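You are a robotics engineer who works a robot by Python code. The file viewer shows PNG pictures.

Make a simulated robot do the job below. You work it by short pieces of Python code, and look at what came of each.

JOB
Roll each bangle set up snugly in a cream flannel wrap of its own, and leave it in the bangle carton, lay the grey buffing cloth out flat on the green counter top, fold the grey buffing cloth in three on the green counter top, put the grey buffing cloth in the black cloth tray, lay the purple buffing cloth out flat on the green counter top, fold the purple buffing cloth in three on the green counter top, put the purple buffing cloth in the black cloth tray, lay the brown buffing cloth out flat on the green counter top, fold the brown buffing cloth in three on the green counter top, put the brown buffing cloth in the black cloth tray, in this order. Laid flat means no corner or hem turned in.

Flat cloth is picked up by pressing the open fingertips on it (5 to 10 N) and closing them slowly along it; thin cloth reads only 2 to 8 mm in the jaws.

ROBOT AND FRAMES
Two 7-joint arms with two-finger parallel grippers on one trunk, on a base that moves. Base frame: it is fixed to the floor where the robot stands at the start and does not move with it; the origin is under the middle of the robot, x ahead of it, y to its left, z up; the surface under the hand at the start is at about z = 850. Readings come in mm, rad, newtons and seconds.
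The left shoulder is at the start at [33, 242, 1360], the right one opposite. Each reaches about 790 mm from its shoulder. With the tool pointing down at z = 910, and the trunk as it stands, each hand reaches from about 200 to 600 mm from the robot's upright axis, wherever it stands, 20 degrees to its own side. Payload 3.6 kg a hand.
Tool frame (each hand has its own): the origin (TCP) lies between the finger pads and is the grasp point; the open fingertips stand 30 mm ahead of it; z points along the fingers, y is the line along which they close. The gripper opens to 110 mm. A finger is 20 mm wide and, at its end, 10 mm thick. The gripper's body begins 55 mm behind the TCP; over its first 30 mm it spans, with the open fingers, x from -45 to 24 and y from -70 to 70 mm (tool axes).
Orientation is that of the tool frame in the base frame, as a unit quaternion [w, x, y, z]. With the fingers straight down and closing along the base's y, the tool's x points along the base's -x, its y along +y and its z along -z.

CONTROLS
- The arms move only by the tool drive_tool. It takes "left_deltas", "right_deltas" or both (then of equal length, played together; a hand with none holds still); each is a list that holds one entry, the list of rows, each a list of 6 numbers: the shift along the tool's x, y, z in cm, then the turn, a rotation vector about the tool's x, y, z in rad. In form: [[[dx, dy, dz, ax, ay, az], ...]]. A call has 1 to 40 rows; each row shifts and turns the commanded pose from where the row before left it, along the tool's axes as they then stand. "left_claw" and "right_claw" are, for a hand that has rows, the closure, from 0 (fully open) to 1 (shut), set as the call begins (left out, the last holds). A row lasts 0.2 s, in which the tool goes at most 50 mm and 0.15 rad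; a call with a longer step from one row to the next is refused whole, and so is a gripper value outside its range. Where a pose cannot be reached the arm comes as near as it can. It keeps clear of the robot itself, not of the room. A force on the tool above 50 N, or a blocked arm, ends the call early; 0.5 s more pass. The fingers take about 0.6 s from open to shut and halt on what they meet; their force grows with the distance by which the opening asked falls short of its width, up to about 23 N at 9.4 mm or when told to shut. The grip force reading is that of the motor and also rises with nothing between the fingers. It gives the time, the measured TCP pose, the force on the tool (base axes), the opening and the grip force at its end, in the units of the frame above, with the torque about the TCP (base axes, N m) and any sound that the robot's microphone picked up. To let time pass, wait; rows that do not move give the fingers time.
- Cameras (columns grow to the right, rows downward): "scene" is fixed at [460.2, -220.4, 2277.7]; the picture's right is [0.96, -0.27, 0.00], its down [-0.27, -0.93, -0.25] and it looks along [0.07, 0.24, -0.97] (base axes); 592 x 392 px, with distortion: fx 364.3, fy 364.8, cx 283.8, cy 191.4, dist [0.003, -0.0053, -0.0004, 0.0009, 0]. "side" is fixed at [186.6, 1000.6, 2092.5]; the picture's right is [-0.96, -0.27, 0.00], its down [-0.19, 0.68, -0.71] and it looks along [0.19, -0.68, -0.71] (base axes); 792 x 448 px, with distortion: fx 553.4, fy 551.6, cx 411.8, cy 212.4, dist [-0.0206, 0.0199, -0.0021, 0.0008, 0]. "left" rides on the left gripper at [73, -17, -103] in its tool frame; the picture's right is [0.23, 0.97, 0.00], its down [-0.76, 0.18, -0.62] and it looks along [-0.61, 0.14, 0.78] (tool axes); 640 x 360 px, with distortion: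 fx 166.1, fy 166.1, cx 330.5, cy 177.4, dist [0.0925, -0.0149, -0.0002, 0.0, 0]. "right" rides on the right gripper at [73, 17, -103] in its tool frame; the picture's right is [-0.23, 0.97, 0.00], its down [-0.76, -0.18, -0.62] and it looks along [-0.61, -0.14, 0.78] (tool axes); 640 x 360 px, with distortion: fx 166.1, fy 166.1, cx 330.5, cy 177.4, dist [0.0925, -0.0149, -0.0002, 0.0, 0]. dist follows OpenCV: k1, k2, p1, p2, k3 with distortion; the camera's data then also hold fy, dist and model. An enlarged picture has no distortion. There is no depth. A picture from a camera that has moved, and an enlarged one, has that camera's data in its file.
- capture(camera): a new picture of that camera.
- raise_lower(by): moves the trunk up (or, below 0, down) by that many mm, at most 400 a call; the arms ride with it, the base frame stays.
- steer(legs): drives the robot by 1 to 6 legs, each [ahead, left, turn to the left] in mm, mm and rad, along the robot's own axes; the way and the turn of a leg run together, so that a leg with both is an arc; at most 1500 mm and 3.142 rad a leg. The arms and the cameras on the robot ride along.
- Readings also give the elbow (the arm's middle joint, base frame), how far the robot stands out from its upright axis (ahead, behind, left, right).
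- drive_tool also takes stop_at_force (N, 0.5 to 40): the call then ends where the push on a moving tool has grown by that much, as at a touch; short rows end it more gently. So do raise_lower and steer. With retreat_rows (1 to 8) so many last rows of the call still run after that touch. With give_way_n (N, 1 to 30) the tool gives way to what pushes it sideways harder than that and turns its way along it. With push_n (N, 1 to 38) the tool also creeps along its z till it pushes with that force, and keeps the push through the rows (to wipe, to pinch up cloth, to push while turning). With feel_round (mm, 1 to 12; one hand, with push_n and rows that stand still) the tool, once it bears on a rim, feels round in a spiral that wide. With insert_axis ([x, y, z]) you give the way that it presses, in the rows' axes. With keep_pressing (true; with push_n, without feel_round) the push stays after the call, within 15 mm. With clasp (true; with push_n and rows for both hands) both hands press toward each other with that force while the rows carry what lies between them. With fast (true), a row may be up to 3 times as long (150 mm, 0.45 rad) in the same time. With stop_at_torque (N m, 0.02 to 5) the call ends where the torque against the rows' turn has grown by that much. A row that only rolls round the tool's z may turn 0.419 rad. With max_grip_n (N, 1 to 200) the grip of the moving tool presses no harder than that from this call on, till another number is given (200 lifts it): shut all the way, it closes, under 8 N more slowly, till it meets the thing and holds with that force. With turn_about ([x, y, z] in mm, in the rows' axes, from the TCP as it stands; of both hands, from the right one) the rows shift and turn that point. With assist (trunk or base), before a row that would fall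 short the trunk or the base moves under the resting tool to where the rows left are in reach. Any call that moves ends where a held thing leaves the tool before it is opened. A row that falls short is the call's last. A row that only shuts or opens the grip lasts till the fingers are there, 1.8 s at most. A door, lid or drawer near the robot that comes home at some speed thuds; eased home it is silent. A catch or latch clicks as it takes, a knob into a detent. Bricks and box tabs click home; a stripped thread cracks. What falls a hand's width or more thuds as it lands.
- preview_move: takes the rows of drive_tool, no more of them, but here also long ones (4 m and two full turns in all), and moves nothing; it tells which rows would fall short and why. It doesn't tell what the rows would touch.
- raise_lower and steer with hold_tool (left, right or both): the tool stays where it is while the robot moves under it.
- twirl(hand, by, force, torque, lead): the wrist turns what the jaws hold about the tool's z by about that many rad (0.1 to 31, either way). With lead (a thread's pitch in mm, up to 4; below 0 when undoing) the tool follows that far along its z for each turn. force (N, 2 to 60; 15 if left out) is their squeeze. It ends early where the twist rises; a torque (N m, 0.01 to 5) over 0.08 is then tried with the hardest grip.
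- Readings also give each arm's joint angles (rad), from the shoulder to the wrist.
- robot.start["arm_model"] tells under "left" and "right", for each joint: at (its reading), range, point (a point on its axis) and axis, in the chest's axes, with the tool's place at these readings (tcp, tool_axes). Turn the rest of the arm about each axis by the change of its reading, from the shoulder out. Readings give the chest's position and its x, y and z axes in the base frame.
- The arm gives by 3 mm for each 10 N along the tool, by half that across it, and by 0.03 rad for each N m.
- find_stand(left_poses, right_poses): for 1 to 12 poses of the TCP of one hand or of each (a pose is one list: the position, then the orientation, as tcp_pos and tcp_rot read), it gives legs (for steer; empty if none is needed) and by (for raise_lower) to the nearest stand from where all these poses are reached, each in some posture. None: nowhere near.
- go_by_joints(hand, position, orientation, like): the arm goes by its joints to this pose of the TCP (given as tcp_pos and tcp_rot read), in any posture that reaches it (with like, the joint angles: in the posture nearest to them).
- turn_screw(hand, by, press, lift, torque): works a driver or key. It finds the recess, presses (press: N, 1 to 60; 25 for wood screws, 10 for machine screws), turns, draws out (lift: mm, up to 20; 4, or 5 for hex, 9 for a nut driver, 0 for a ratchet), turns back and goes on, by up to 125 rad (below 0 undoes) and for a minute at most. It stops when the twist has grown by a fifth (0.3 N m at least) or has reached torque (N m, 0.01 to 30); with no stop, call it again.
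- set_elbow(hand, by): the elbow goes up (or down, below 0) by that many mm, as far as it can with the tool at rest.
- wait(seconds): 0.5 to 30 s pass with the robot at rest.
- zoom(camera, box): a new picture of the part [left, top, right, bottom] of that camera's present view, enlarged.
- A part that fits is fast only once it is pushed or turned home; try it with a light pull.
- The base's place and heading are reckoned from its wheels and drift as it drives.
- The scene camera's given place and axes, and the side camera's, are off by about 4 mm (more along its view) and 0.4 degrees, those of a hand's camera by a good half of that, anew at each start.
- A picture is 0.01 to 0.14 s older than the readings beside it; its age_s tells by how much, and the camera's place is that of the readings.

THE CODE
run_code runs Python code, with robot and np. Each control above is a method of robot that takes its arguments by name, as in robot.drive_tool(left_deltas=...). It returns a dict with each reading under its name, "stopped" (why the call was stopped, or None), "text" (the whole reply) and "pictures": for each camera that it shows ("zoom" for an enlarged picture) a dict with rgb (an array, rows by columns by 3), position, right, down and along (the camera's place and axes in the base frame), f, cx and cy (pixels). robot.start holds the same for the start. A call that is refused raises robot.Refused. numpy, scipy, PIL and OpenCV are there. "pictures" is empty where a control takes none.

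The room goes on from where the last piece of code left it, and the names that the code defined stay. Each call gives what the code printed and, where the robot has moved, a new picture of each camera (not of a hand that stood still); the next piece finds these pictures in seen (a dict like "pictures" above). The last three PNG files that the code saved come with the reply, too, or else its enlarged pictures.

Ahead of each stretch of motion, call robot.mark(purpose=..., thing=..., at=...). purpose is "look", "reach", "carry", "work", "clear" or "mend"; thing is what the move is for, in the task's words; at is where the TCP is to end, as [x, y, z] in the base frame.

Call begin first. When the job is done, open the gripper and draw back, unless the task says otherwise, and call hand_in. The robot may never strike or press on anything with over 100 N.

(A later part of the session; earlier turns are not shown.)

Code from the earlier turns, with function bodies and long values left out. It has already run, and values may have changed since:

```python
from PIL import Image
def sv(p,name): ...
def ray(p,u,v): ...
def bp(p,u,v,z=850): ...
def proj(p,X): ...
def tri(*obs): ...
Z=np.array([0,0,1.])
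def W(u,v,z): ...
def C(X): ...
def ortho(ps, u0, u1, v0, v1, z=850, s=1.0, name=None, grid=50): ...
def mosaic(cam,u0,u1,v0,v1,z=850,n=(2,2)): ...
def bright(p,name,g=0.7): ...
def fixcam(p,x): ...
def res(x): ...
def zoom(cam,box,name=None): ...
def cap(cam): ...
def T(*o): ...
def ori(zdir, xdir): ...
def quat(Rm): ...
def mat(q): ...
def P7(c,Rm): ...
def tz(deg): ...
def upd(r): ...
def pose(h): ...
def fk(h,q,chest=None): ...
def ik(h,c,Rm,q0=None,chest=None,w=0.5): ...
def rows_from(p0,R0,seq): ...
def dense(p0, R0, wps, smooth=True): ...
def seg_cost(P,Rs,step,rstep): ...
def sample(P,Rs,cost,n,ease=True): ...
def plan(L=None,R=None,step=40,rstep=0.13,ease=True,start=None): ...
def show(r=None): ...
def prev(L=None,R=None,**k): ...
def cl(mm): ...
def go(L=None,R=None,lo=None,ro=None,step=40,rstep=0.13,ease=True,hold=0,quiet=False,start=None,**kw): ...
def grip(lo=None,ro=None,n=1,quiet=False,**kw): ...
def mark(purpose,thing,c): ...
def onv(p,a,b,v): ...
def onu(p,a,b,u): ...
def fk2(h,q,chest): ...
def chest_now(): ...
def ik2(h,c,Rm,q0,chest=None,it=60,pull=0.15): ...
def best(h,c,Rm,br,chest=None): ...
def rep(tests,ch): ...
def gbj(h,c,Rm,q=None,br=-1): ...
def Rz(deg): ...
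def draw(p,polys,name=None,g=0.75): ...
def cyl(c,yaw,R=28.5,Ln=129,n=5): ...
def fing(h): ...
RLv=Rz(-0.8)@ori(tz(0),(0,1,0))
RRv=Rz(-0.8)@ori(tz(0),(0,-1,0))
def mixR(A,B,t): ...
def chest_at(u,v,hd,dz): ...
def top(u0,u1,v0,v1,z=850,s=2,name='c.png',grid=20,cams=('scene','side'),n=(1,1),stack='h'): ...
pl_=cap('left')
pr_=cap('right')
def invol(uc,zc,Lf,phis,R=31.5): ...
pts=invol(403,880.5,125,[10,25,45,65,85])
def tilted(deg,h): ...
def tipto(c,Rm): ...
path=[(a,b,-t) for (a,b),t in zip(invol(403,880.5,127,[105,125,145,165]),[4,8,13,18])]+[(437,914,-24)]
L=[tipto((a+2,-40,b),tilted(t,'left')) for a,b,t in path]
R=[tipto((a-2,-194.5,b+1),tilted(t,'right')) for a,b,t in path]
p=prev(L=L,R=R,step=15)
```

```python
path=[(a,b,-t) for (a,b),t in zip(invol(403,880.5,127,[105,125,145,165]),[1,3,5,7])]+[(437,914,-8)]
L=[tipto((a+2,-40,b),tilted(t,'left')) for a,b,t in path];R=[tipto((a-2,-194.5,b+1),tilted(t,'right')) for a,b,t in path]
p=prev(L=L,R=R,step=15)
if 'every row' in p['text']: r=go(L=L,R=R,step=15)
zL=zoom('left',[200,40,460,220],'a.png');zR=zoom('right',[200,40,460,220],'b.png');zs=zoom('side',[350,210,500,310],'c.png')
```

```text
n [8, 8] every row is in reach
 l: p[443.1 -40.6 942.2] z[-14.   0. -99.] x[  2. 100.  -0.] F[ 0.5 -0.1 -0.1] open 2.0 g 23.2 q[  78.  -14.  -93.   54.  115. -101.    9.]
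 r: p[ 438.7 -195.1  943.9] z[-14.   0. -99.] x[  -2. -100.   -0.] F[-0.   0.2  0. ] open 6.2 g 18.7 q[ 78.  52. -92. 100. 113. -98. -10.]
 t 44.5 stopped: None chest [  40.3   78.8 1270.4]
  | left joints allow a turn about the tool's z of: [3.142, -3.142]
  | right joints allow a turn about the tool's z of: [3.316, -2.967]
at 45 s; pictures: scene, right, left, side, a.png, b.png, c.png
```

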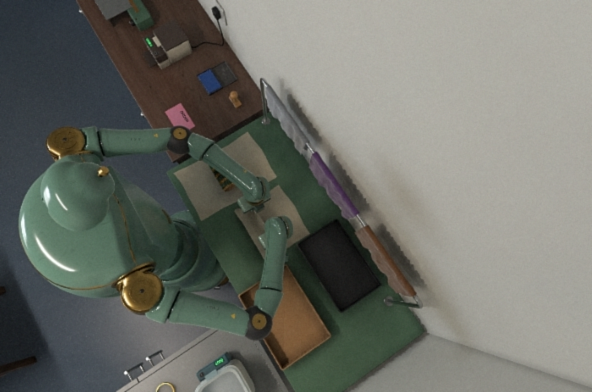

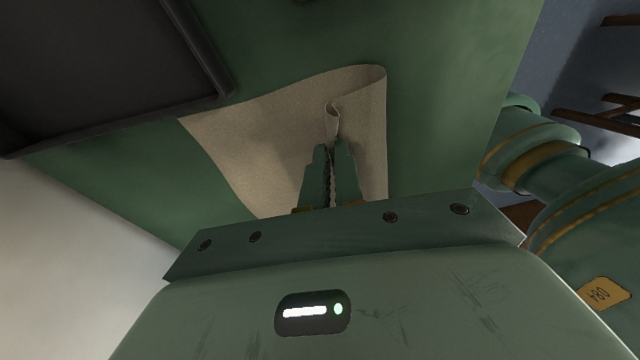

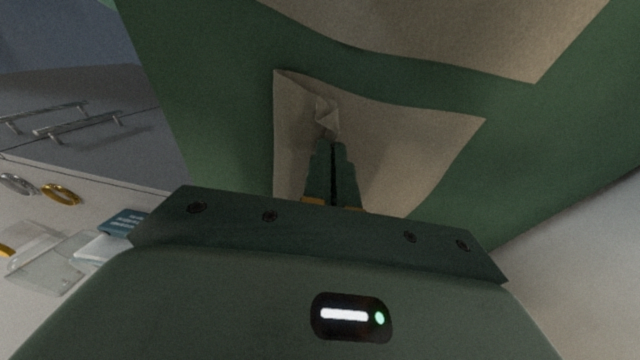

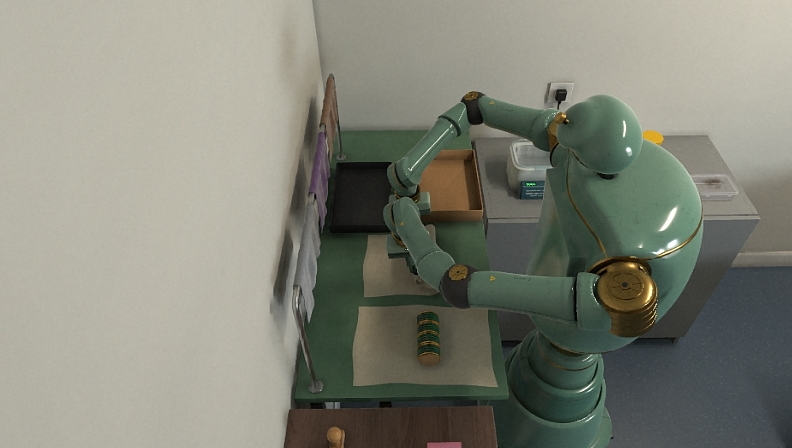

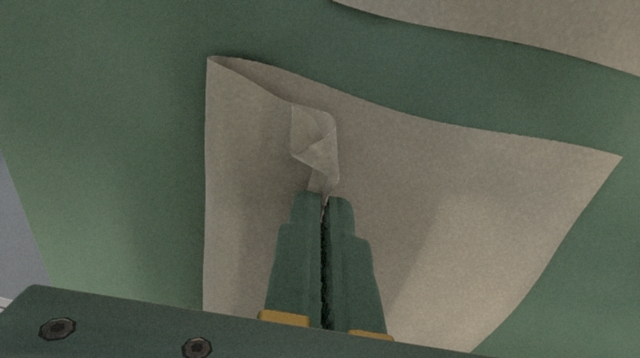

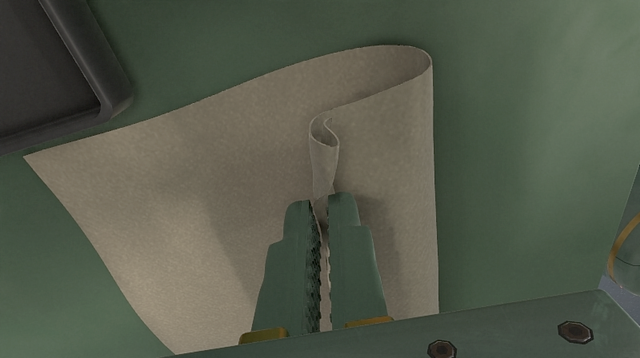

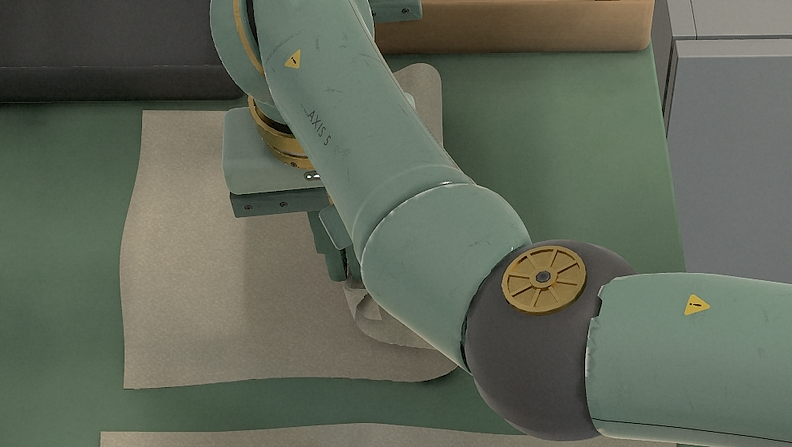

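```python
print(C(bp(zR,436,200,882)),C(bp(zL,205,200,882)))
mark('clear','cream flannel wrap',(470,-40,975))
L=[tipto((452,-40,911),tilted(-4,'left')),tipto((468,-38,912),RLv)];R=[tipto((448,-194.5,912),tilted(-4,'right')),tipto((464,-196,913),RRv)]
r=go(L=L,R=R,lo=26,ro=26,step=6,quiet=True)
r=go(L=[((462,0,990),RLv)],R=[((460,-185,1000),RRv)],step=25)
zL=zoom('left',[200,40,460,220],'a.png');zR=zoom('right',[200,40,460,220],'b.png');zs=zoom('side',[350,210,500,310],'c.png')
```

```text
[ 371.1 -166.6  882. ] [374.9 -65.4 882. ]
 l: p[461.4   1.1 990.7] z[   0.   -0. -100.] x[  1. 100.  -0.] F[ 0.4 -0.1  0.1] open 25.9 g 0.0 q[  85.   -3.  -93.   72.  113. -101.   17.]
 r: p[ 459.2 -185.9  999.5] z[  -0.    0. -100.] x[  -1. -100.   -0.] F[-0.1 -0.2 -0.4] open 26.3 g 0.1 q[  83.   53.  -89.  106.  112. -101.   -6.]
 t 47.5 stopped: None chest [  40.3   79.  1270.4]
  | left joints allow a turn about the tool's z of: [3.316, -3.316]
  | right joints allow a turn about the tool's z of: [3.142, -2.967]
at 47 s; pictures: scene, right, left, side, a.png, b.png, c.png
```

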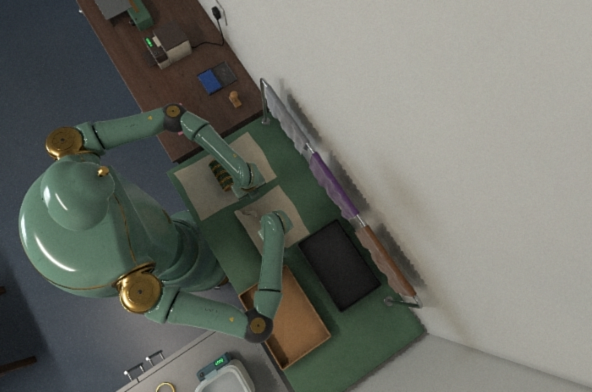

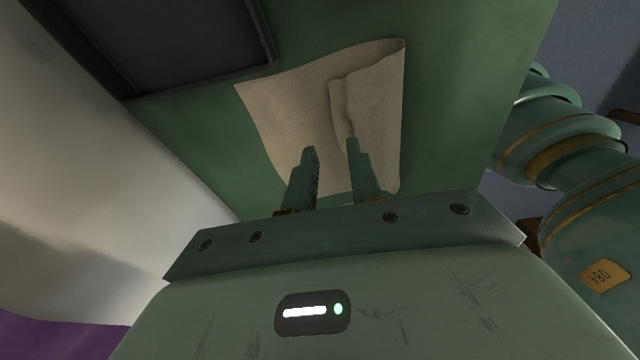

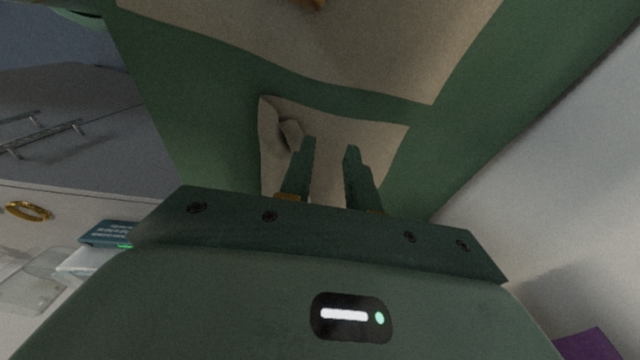

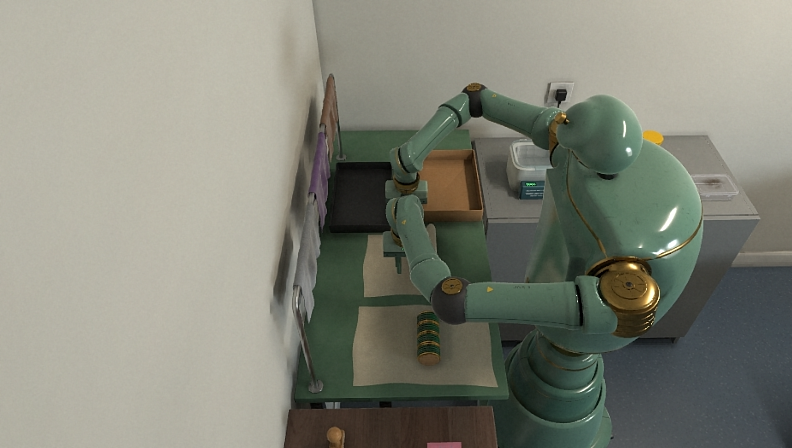

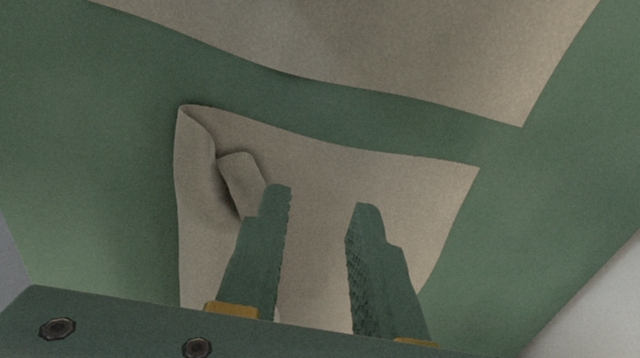

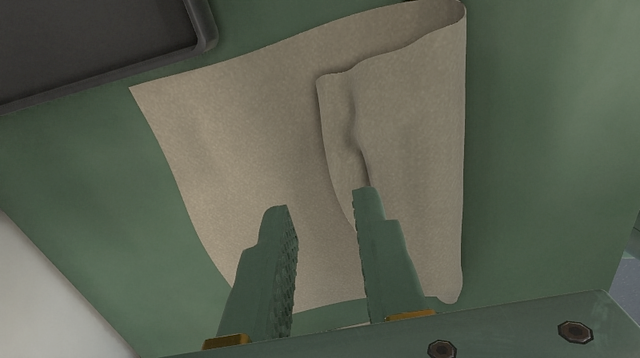

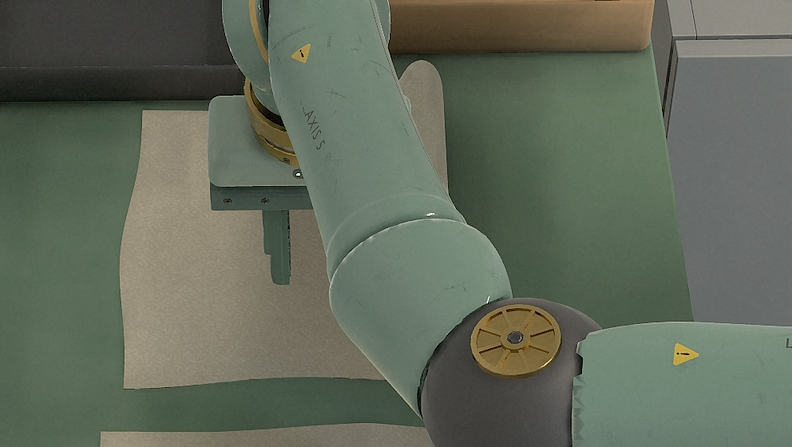

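```python
zs=zoom('scene',[225,190,305,270],'a.png')
pr_=cap('right');zR=zoom('right',[290,20,430,210],'b.png')
ortho([pr_,zR],340,620,-280,20,z=865,s=2.5,grid=20,name='c.png')
tt=[('right','v',(385,-124,945),ori(tz(0),(1,0,0))),('right','v',(385,-124,945),ori(tz(0),(-1,0,0))),('right','v',(610,-124,945),ori(tz(10),(1,0,0))),
('right','t60',(400,-124,925),ori(tz(60),(0,0,1))),('right','t60',(520,-124,895),ori(tz(60),(0,0,1))),('right','t60',(620,-124,895),ori(tz(60),(0,0,1))),('right','t70',(400,-124,925),ori(tz(70),(0,0,1))),
('left','t60',(400,150,925),ori(tz(60),(0,0,1))),('left','t60',(620,150,895),ori(tz(60),(0,0,1)))]
rep(tt,chest_now())
```

```text
r v        | [  79   49  -98  119 -137   93   44] ez1205       | [  89   48 -110  119   99  -84  -81] ez1237      
r v        | [  79   49  -98  119 -137   93 -136] ez1205       | [  57   48  -72  119  101 -113  103] ez1136      
r v        | [  82   27  -93   65 -127   82   18] ez1201       | [  79   27  -88   65   97  -85 -115] ez1190      
r t60      | [ 32  53 -81 130 128  89  64] ez1084              | [  67   49 -120  130   11 -102  -36] ez1150      
r t60      | [ 36  42 -69 106 145  68  64] ez1061              | [ 45  44 -81 106   4 -71 -69] ez1085             
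r t60      | [ 41  31 -60  83 157  53  56] ez1050              | [ 55  35 -83  83   7 -56 -76] ez1098             
r t70      | [ 30  52 -84 126 112  90  72] ez1076              | [  60   48 -119  126   -1 -107  -32] ez1127      
l t60      | [ 39  28 -89 121 118 113  51] ez1030              | [  38   28  -88  121   11 -112  -56] ez1027      
l t60      | [ 40  11 -58  75 144  63  51] ez1025              | [ 54  16 -82  75   9 -68 -74] ez1073
at 47 s; pictures: a.png, b.png, c.png
```

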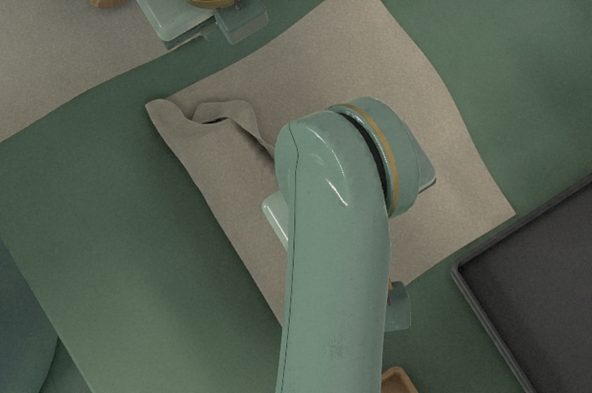

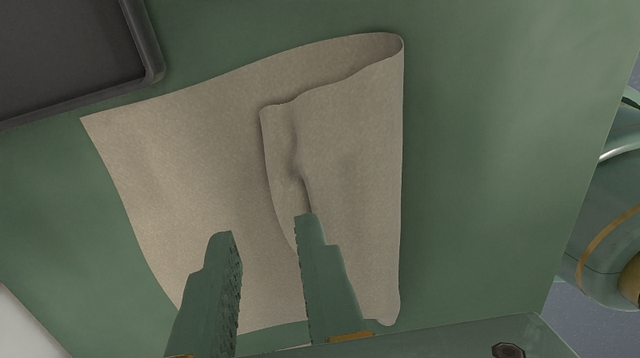

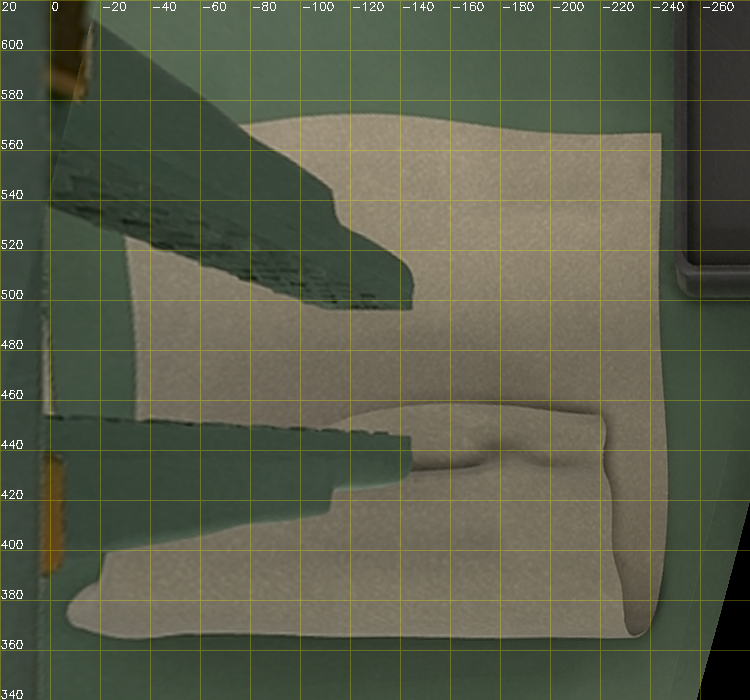

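```python
def plate(al,yaw=-0.8): return Rz(yaw)@ori(tz(90-al),(0,0,1) if al<80 else (1,0,0))
RP=plate(35)
R=[((420,-150,1000),mixR(RRv,RP,.55)),((385,-124,965),RP)]
L=[((450,45,985),RLv)]
p=prev(L=L,R=R)
if 'every row' in p['text']:
    mark('reach','red bangle set in its wrap',(390,-124,940))
    r=go(L=L,R=R,ro=60)
zs=zoom('scene',[225,190,305,270],'a.png');zL=zoom('left',[230,90,400,210],'b.png');zR=zoom('right',[200,30,460,210],'c.png')
```

```text
n [15, 15] every row is in reach
 l: p[451.   44.5 984.9] z[   0.    0. -100.] x[  1. 100.   0.] F[0.2 0.  0.5] open 25.9 g 0.0 q[  85.    5.  -95.   84.  112. -101.   20.]
 r: p[ 385.4 -122.6  964.9] z[ 82.  -1. -57.] x[57. -1. 82.] F[ 0.2 -0.4 -0.4] open 60.3 g 0.0 q[  74.   51. -121.  140.   25. -108.  -35.]
 t 51.1 stopped: None chest [  40.3   79.3 1270.4]
  | left joints allow a turn about the tool's z of: [3.491, -3.316]
  | right joints allow a turn about the tool's z of: [5.585, -2.793]
at 51 s; pictures: scene, right, left, side, a.png, b.png, c.png
```

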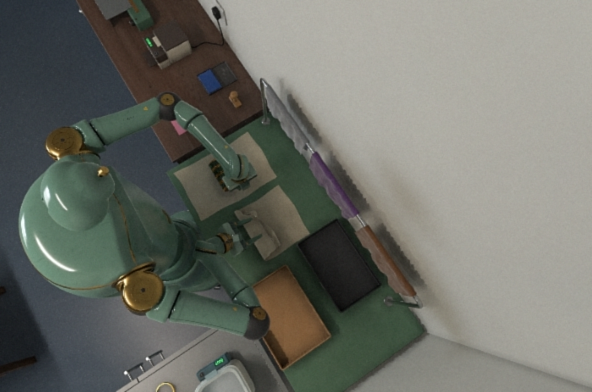

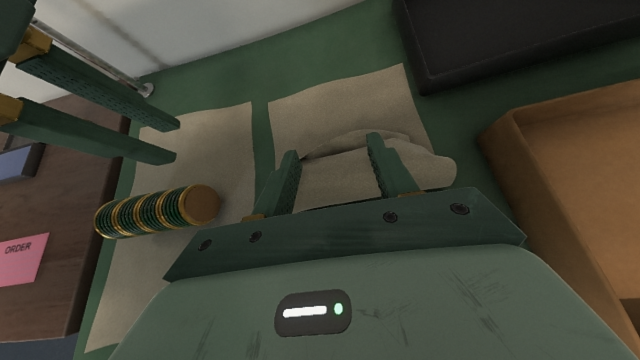

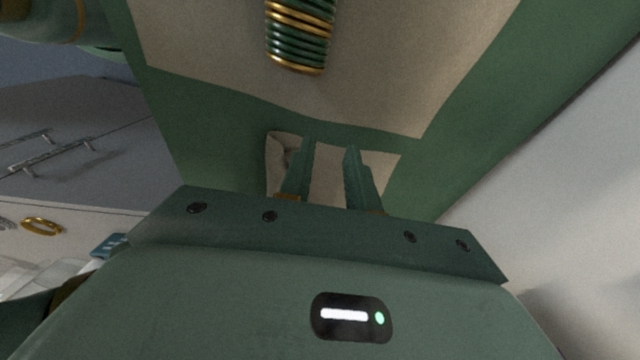

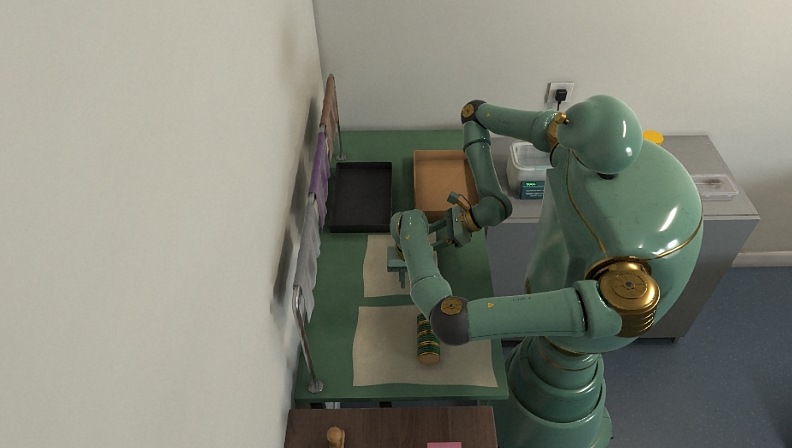

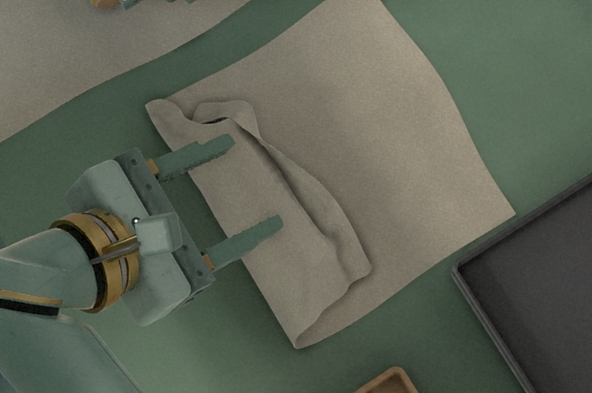

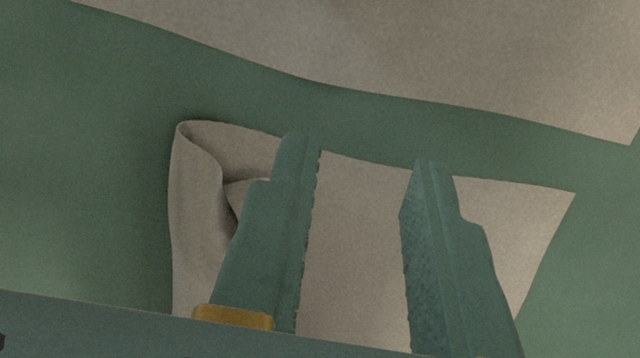

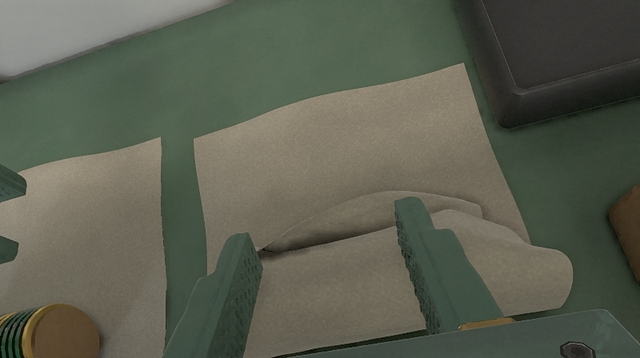

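```python
print('cam',C(zR['position']))
print('corner',T((zR,481,206),(zs,370,270)),'far corner',T((zR,464,63),(zs,515,214)))
for a in[(300,218),(340,201),(390,190),(440,197)]:
    print(a,[np.round(C(bp(zR,*a,z))[:2]) for z in(870,885,900,915)])
for a in[(262,140),(290,165),(320,183),(345,215),(362,245),(245,102),(205,102),(232,120)]:
    print(a,C(bp(zs,*a,895)))
ortho([zs],340,620,-260,20,z=895,s=3,grid=20,name='c.png');
zR2=zoom('right',[290,110,470,200],'b.png')
```

```text
cam [ 342.3 -139.4 1083.1]
corner (array([ 452.4, -215.9,  863.7]), [7.6, 7.6]) far corner (array([ 576.3, -239.4,  855.7]), [6.4, 6.4])
(300, 218) [array([ 465., -102.]), array([ 456., -104.]), array([ 447., -107.]), array([ 439., -110.])]
(340, 201) [array([ 470., -131.]), array([ 461., -132.]), array([ 452., -132.]), array([ 443., -133.])]
(390, 190) [array([ 470., -166.]), array([ 461., -164.]), array([ 452., -162.]), array([ 443., -160.])]
(440, 197) [array([ 456., -196.]), array([ 448., -192.]), array([ 440., -188.]), array([ 432., -184.])]
(262, 140) [438.6 -82.9 895. ]
(290, 165) [ 446.8 -111.4  895. ]
(320, 183) [ 459.2 -135.8  895. ]
(345, 215) [ 462.5 -167.3  895. ]
(362, 245) [ 461.3 -194.   895. ]
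(245, 102) [442.9 -49.9 895. ]
(205, 102) [416.3 -33.2 895. ]
(232, 120) [426.9 -56.8 895. ]
at 51 s; pictures: c.png, b.png
```

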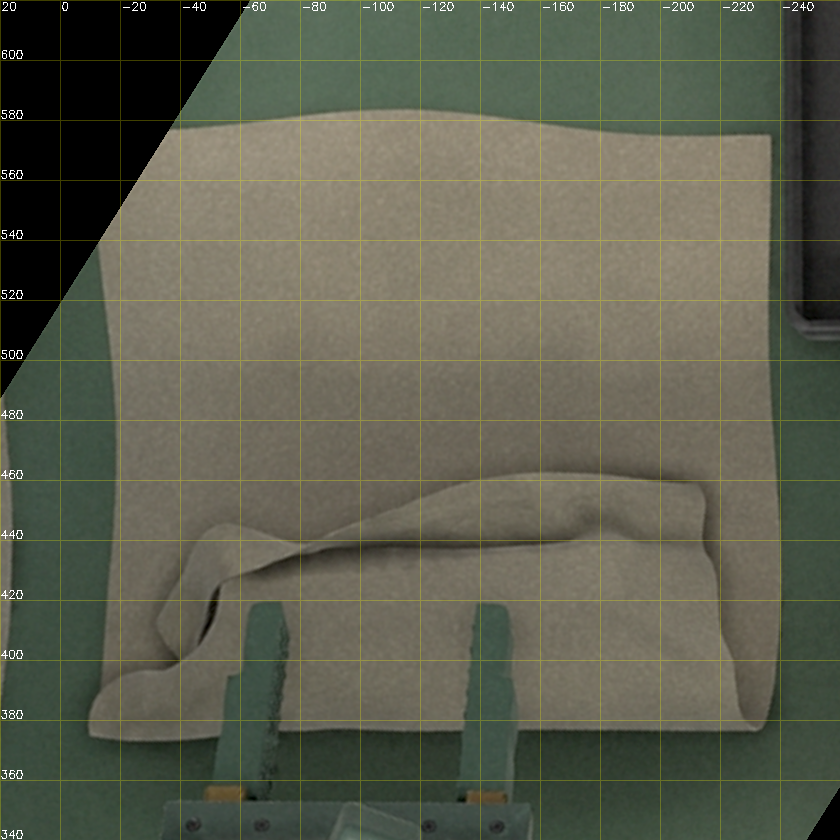

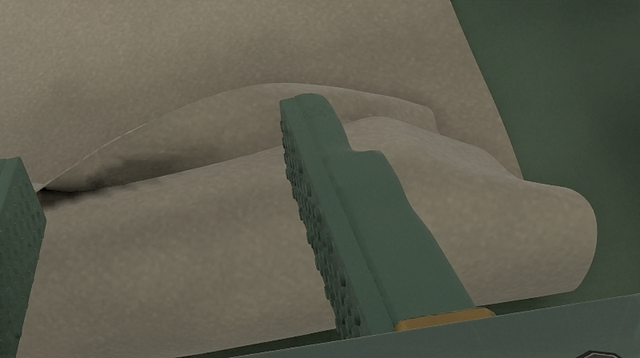

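```python
def stroke_pts(uc,vc,zc,al,th0,length,Ro=32,Rr=31,yaw=-0.8,dx=2.5):
    Rm=plate(al,yaw);a=np.radians(al);ya=np.radians(yaw);e=np.array([np.cos(ya),np.sin(ya),0])
    n=e*np.sin(a)+Z*np.cos(a);f=e*np.cos(a)-Z*np.sin(a);o=[];c0=np.array([uc,vc,zc],float)
    piv=Rr*(a-np.radians(th0))
    for x in np.linspace(0,length,int(round(length/dx))+1):
        c=c0+e*x
        if x<piv:
            th=np.radians(th0)+x/Rr;o.append((c+Ro*(e*np.sin(th)+Z*np.cos(th))+10*n-28*f,Rm))
        else: o.append((c+(Ro+10)*n-(28-(x-piv))*f,Rm))
    return o,n
SP,nn=stroke_pts(404,-124,881,35,15,58)
print(len(SP),SP[0][0],SP[-1][0])
mark('work','red bangle set in its wrap',SP[-1][0])
r=go(R=[(SP[0][0]+nn*16,RP),(SP[0][0]+nn*5,RP)],ro=70,step=10,quiet=True)
try:
    r=grip(ro=70,n=6,push_n=4,insert_axis=[-1,0,0])
    print('offset',(pose('right')[0]-SP[0][0])@nn)
except robot.Refused as e: print('refused',e)
zR=zoom('right',[230,70,480,220],'b.png')
```

```text
24 [ 395.1 -123.9  936.2] [ 501.8 -125.4  904.4]
 l: p[450.8  44.7 984.5] z[   0.    0. -100.] x[  1. 100.   0.] F[ 0.2 -0.4  0.4] open 25.9 g 0.1 q[  85.    6.  -95.   84.  112. -101.   20.]
 r: p[ 393.6 -125.   933.6] z[ 82.  -1. -58.] x[58. -0. 82.] F[ 0.   0.  -0.1] open 70.3 g 0.1 q[  72.   49. -123.  134.   20. -102.  -36.]
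 t 54.1 stopped: None chest [  40.4   79.1 1270.4]
  | right joints allow a turn about the tool's z of: [5.76, -2.793]
offset -2.9483825848443987
at 54 s; pictures: scene, right, side, b.png
```

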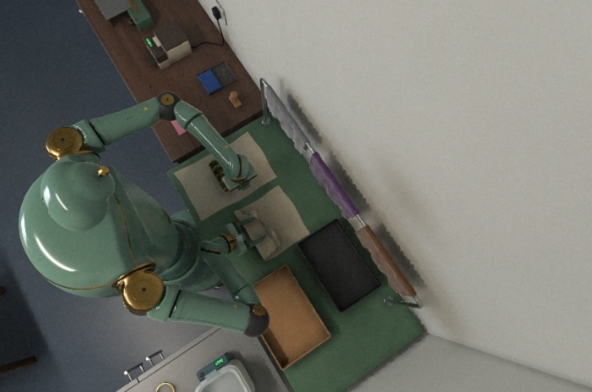

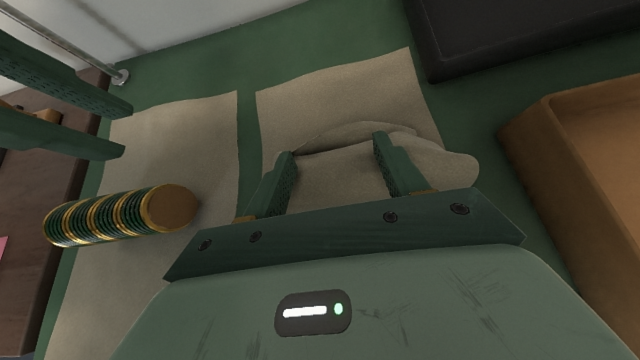

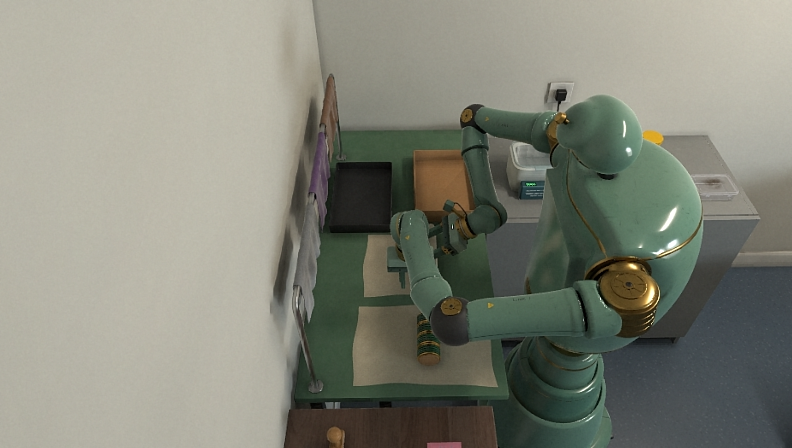

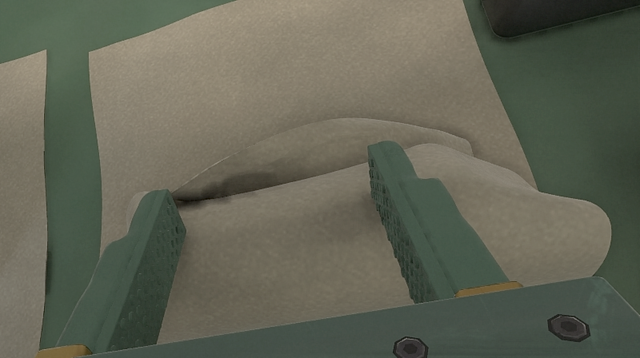

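```python
r=grip(ro=70,n=7,push_n=4,insert_axis=[-1,0,0])
print('offset',(pose('right')[0]-SP[0][0])@nn)
zR=zoom('right',[230,70,480,220],'b.png');zs=zoom('scene',[225,190,305,270],'a.png')
```

```text
l: p[450.7  44.9 984.4] z[   0.    0. -100.] x[  1. 100.   0.] F[ 0.2 -0.3  0.5] open 25.9 g 0.0 q[  85.    6.  -95.   84.  112. -101.   20.]
 r: p[ 391.5 -124.4  931.7] z[ 82.  -1. -57.] x[57. -0. 82.] F[ 1.2 -0.   3.9] open 70.3 g 0.0 q[  72.   49. -123.  133.   19. -103.  -35.]
 t 55.6 stopped: None chest [  40.3   79.4 1270.4]
  | right joints allow a turn about the tool's z of: [5.76, -2.793]
offset -5.722495057216127
at 56 s; pictures: scene, side, b.png, a.png
```

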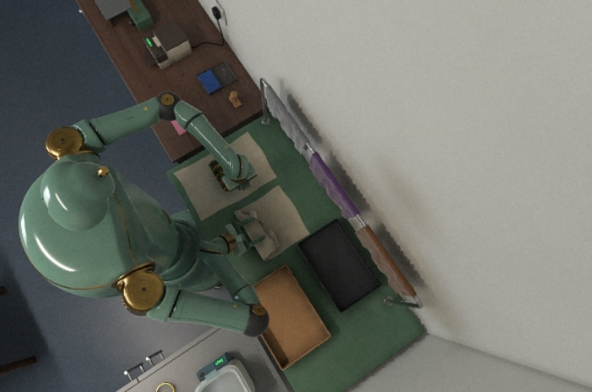

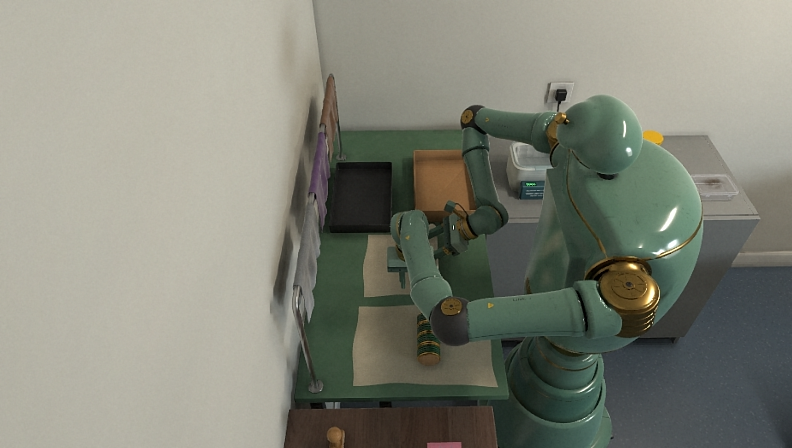

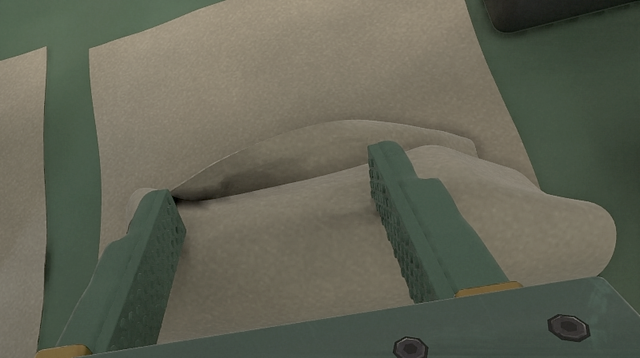

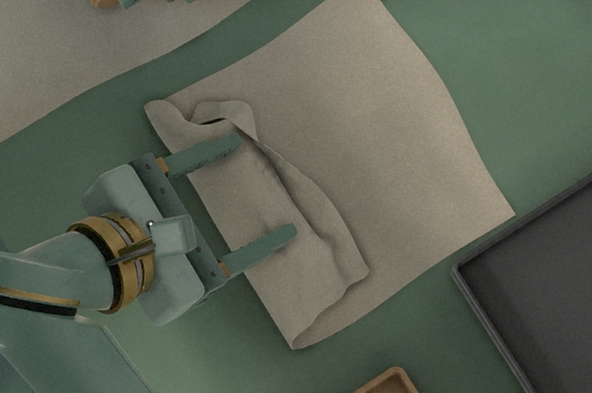

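```python
def follow(h,seq,start,**kw):
    rows=rows_from(start[0],start[1],seq)
    r=upd(robot.drive_tool(**{h+'_deltas':[rows]},**kw));show(r);return r
r=follow('right',SP[1:13],SP[0],push_n=4,insert_axis=[-1,0,0])
print('offset',pose('right')[0]-SP[12][0])
zR=zoom('right',[230,70,480,220],'b.png');zs=zoom('scene',[225,190,305,270],'a.png');zL=zoom('left',[230,90,400,210],'c.png')
```

```text
l: p[450.7  44.7 984.6] z[   0.    0. -100.] x[  1. 100.   0.] F[ 0.1 -0.3  0.3] open 25.9 g 0.0 q[  85.    6.  -95.   84.  112. -101.   20.]
 r: p[ 443.  -125.3  909.3] z[ 82.  -1. -58.] x[58. -0. 82.] F[ 0.6 -0.5  3.9] open 70.3 g 0.2 q[  74.   45. -122.  122.   18.  -91.  -39.]
 t 58.5 stopped: None chest [  40.1   79.2 1270.5]
  | right joints allow a turn about the tool's z of: [5.76, -2.618]
offset [ -8.3  -0.6 -11. ]
at 59 s; pictures: scene, right, side, b.png, a.png, c.png
```

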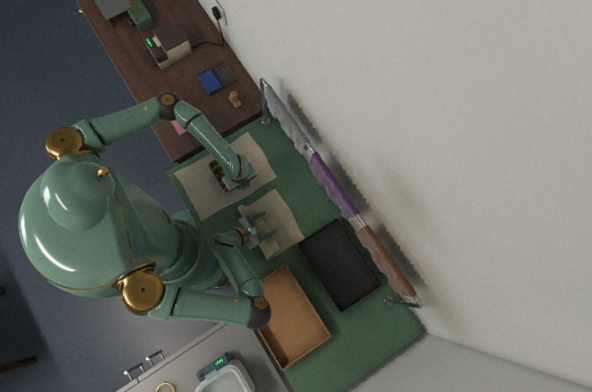

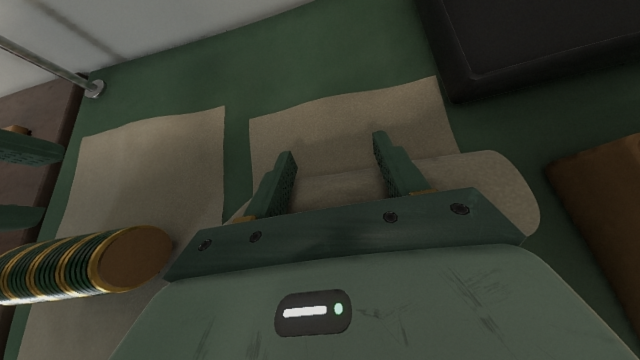

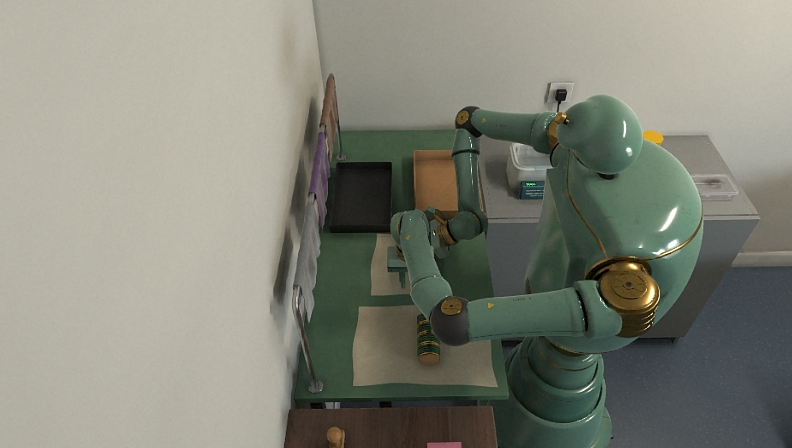

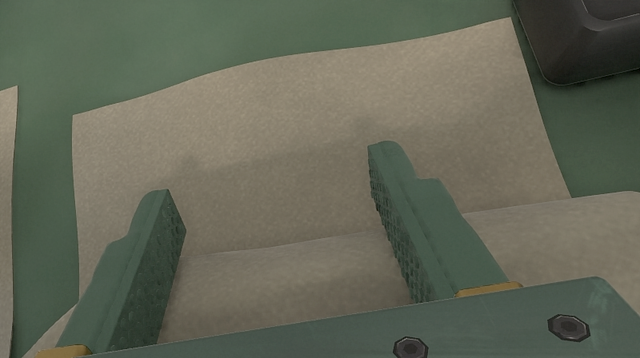

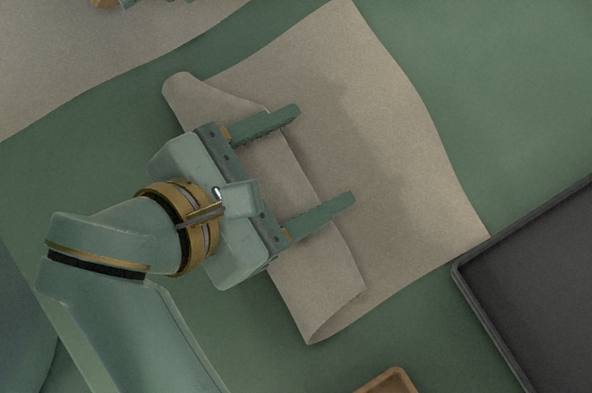

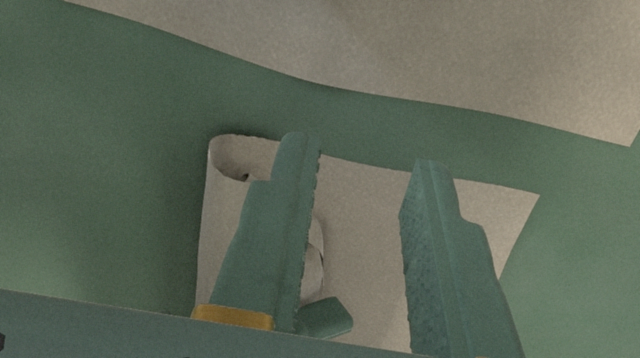

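```python
r=follow('right',SP[13:18],SP[12],push_n=3.5,insert_axis=[-1,0,0])
print('offset',pose('right')[0]-SP[17][0])
zR=zoom('right',[230,70,480,220],'b.png');zs=zoom('scene',[225,190,305,270]);zL=zoom('left',[230,90,400,210],'c.png')
ortho([zs],340,620,-260,20,z=870,s=3,grid=20,name='a.png');
```

```text
l: p[450.6  44.8 984.5] z[   0.    0. -100.] x[  1. 100.   0.] F[ 0.2 -0.4  0.2] open 25.9 g 0.0 q[  85.    6.  -95.   84.  112. -101.   20.]
 r: p[ 465.  -125.2  900. ] z[ 82.  -1. -58.] x[58. -0. 82.] F[ 0.5 -0.4  5.7] open 70.3 g 0.1 q[  75.   44. -122.  117.   17.  -86.  -40.]
 t 60.1 stopped: None chest [  40.1   79.3 1270.5]
  | right joints allow a turn about the tool's z of: [5.76, -2.618]
offset [ -9.3  -0.2 -13.1]
at 60 s; pictures: scene, right, side, b.png, c.png, a.png
```

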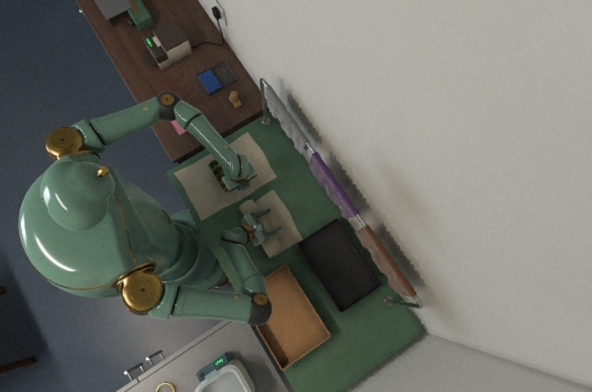

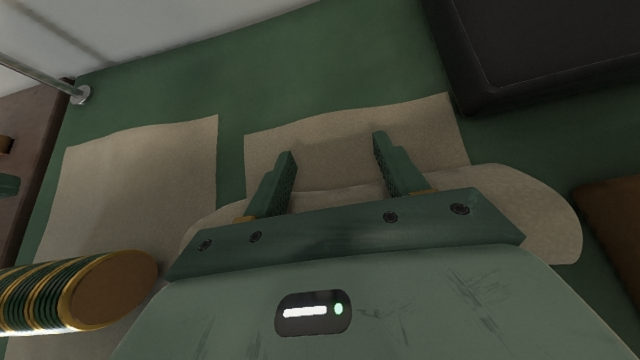

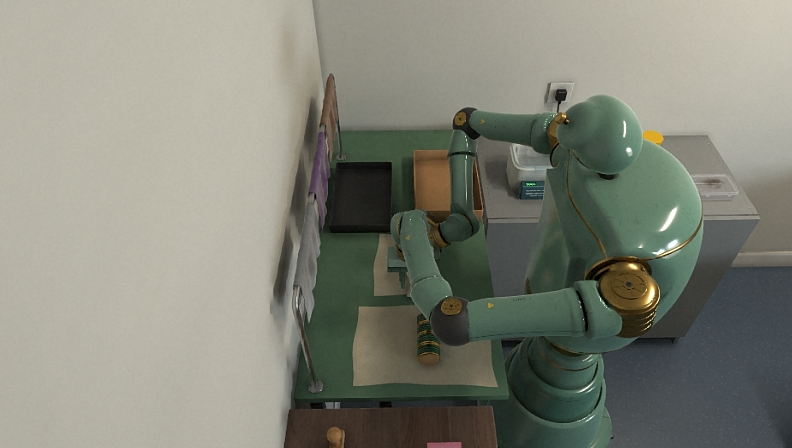

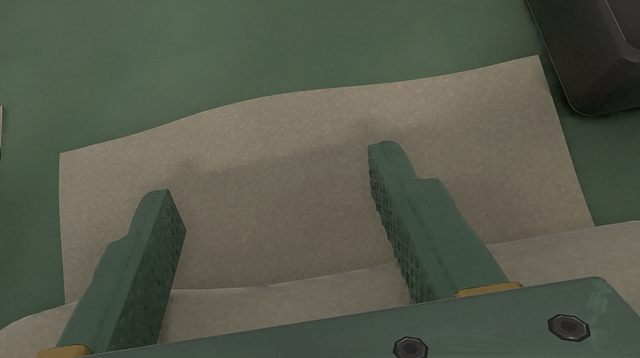

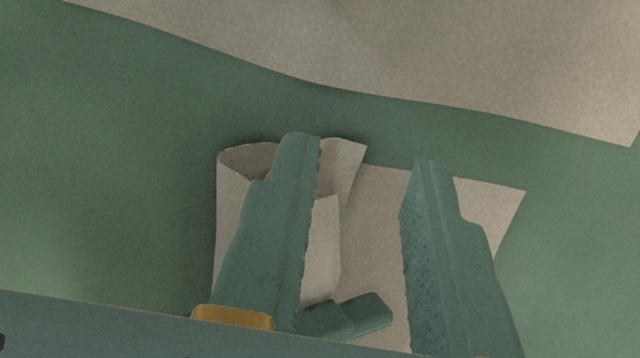

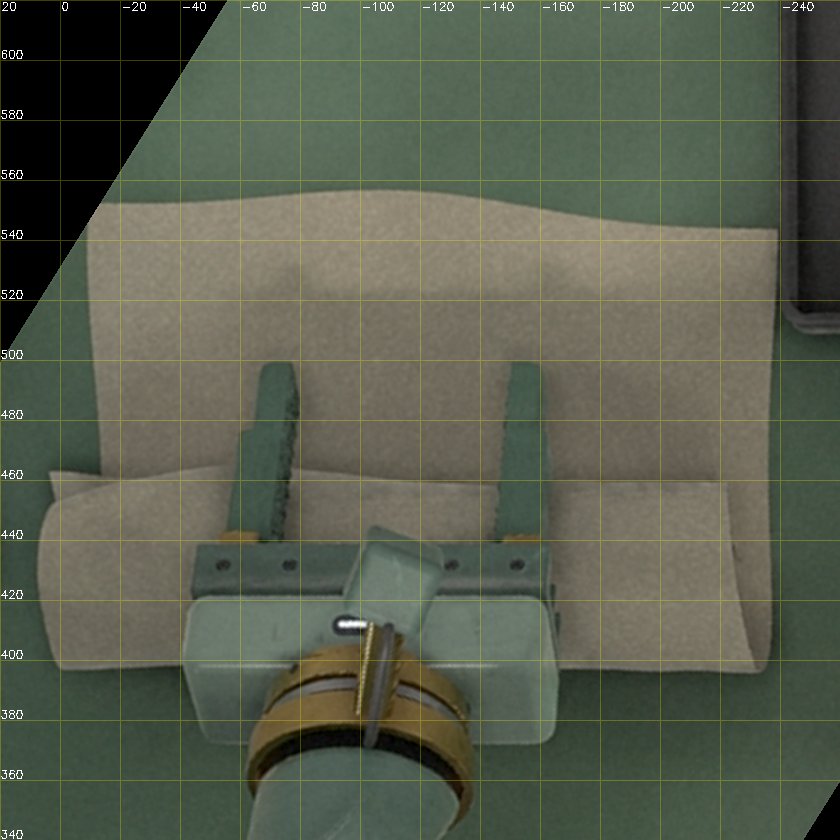

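```python
SP,nn=stroke_pts(424,-124,877.5,35,5,58,yaw=-1.5)
RP=SP[0][1]
p0,_=pose('right')
r=go(R=[(p0+nn*13,RP),(SP[0][0]+nn*13+[6,0,0],RP),(SP[0][0]+nn*7,RP)],step=18)
zR=zoom('right',[230,70,480,220],'b.png');zs=zoom('scene',[225,190,305,270]);zL=zoom('left',[230,90,400,210],'c.png')
ortho([zs],340,620,-260,20,z=870,s=3,grid=20,name='a.png');
```

```text
l: p[450.9  44.7 984.4] z[   0.    0. -100.] x[  1. 100.   0.] F[ 0.2 -0.4  0.2] open 25.9 g 0.1 q[  85.    6.  -95.   84.  112. -101.   20.]
 r: p[ 413.  -123.6  937.2] z[ 82.  -2. -57.] x[57. -2. 82.] F[ 0.  -0.2 -0.3] open 70.3 g 0.1 q[  72.   49. -120.  131.   21. -100.  -38.]
 t 62.1 stopped: None chest [  40.5   79.2 1270.4]
  | right joints allow a turn about the tool's z of: [5.585, -2.793]
at 63 s; pictures: scene, right, side, b.png, c.png, a.png
```

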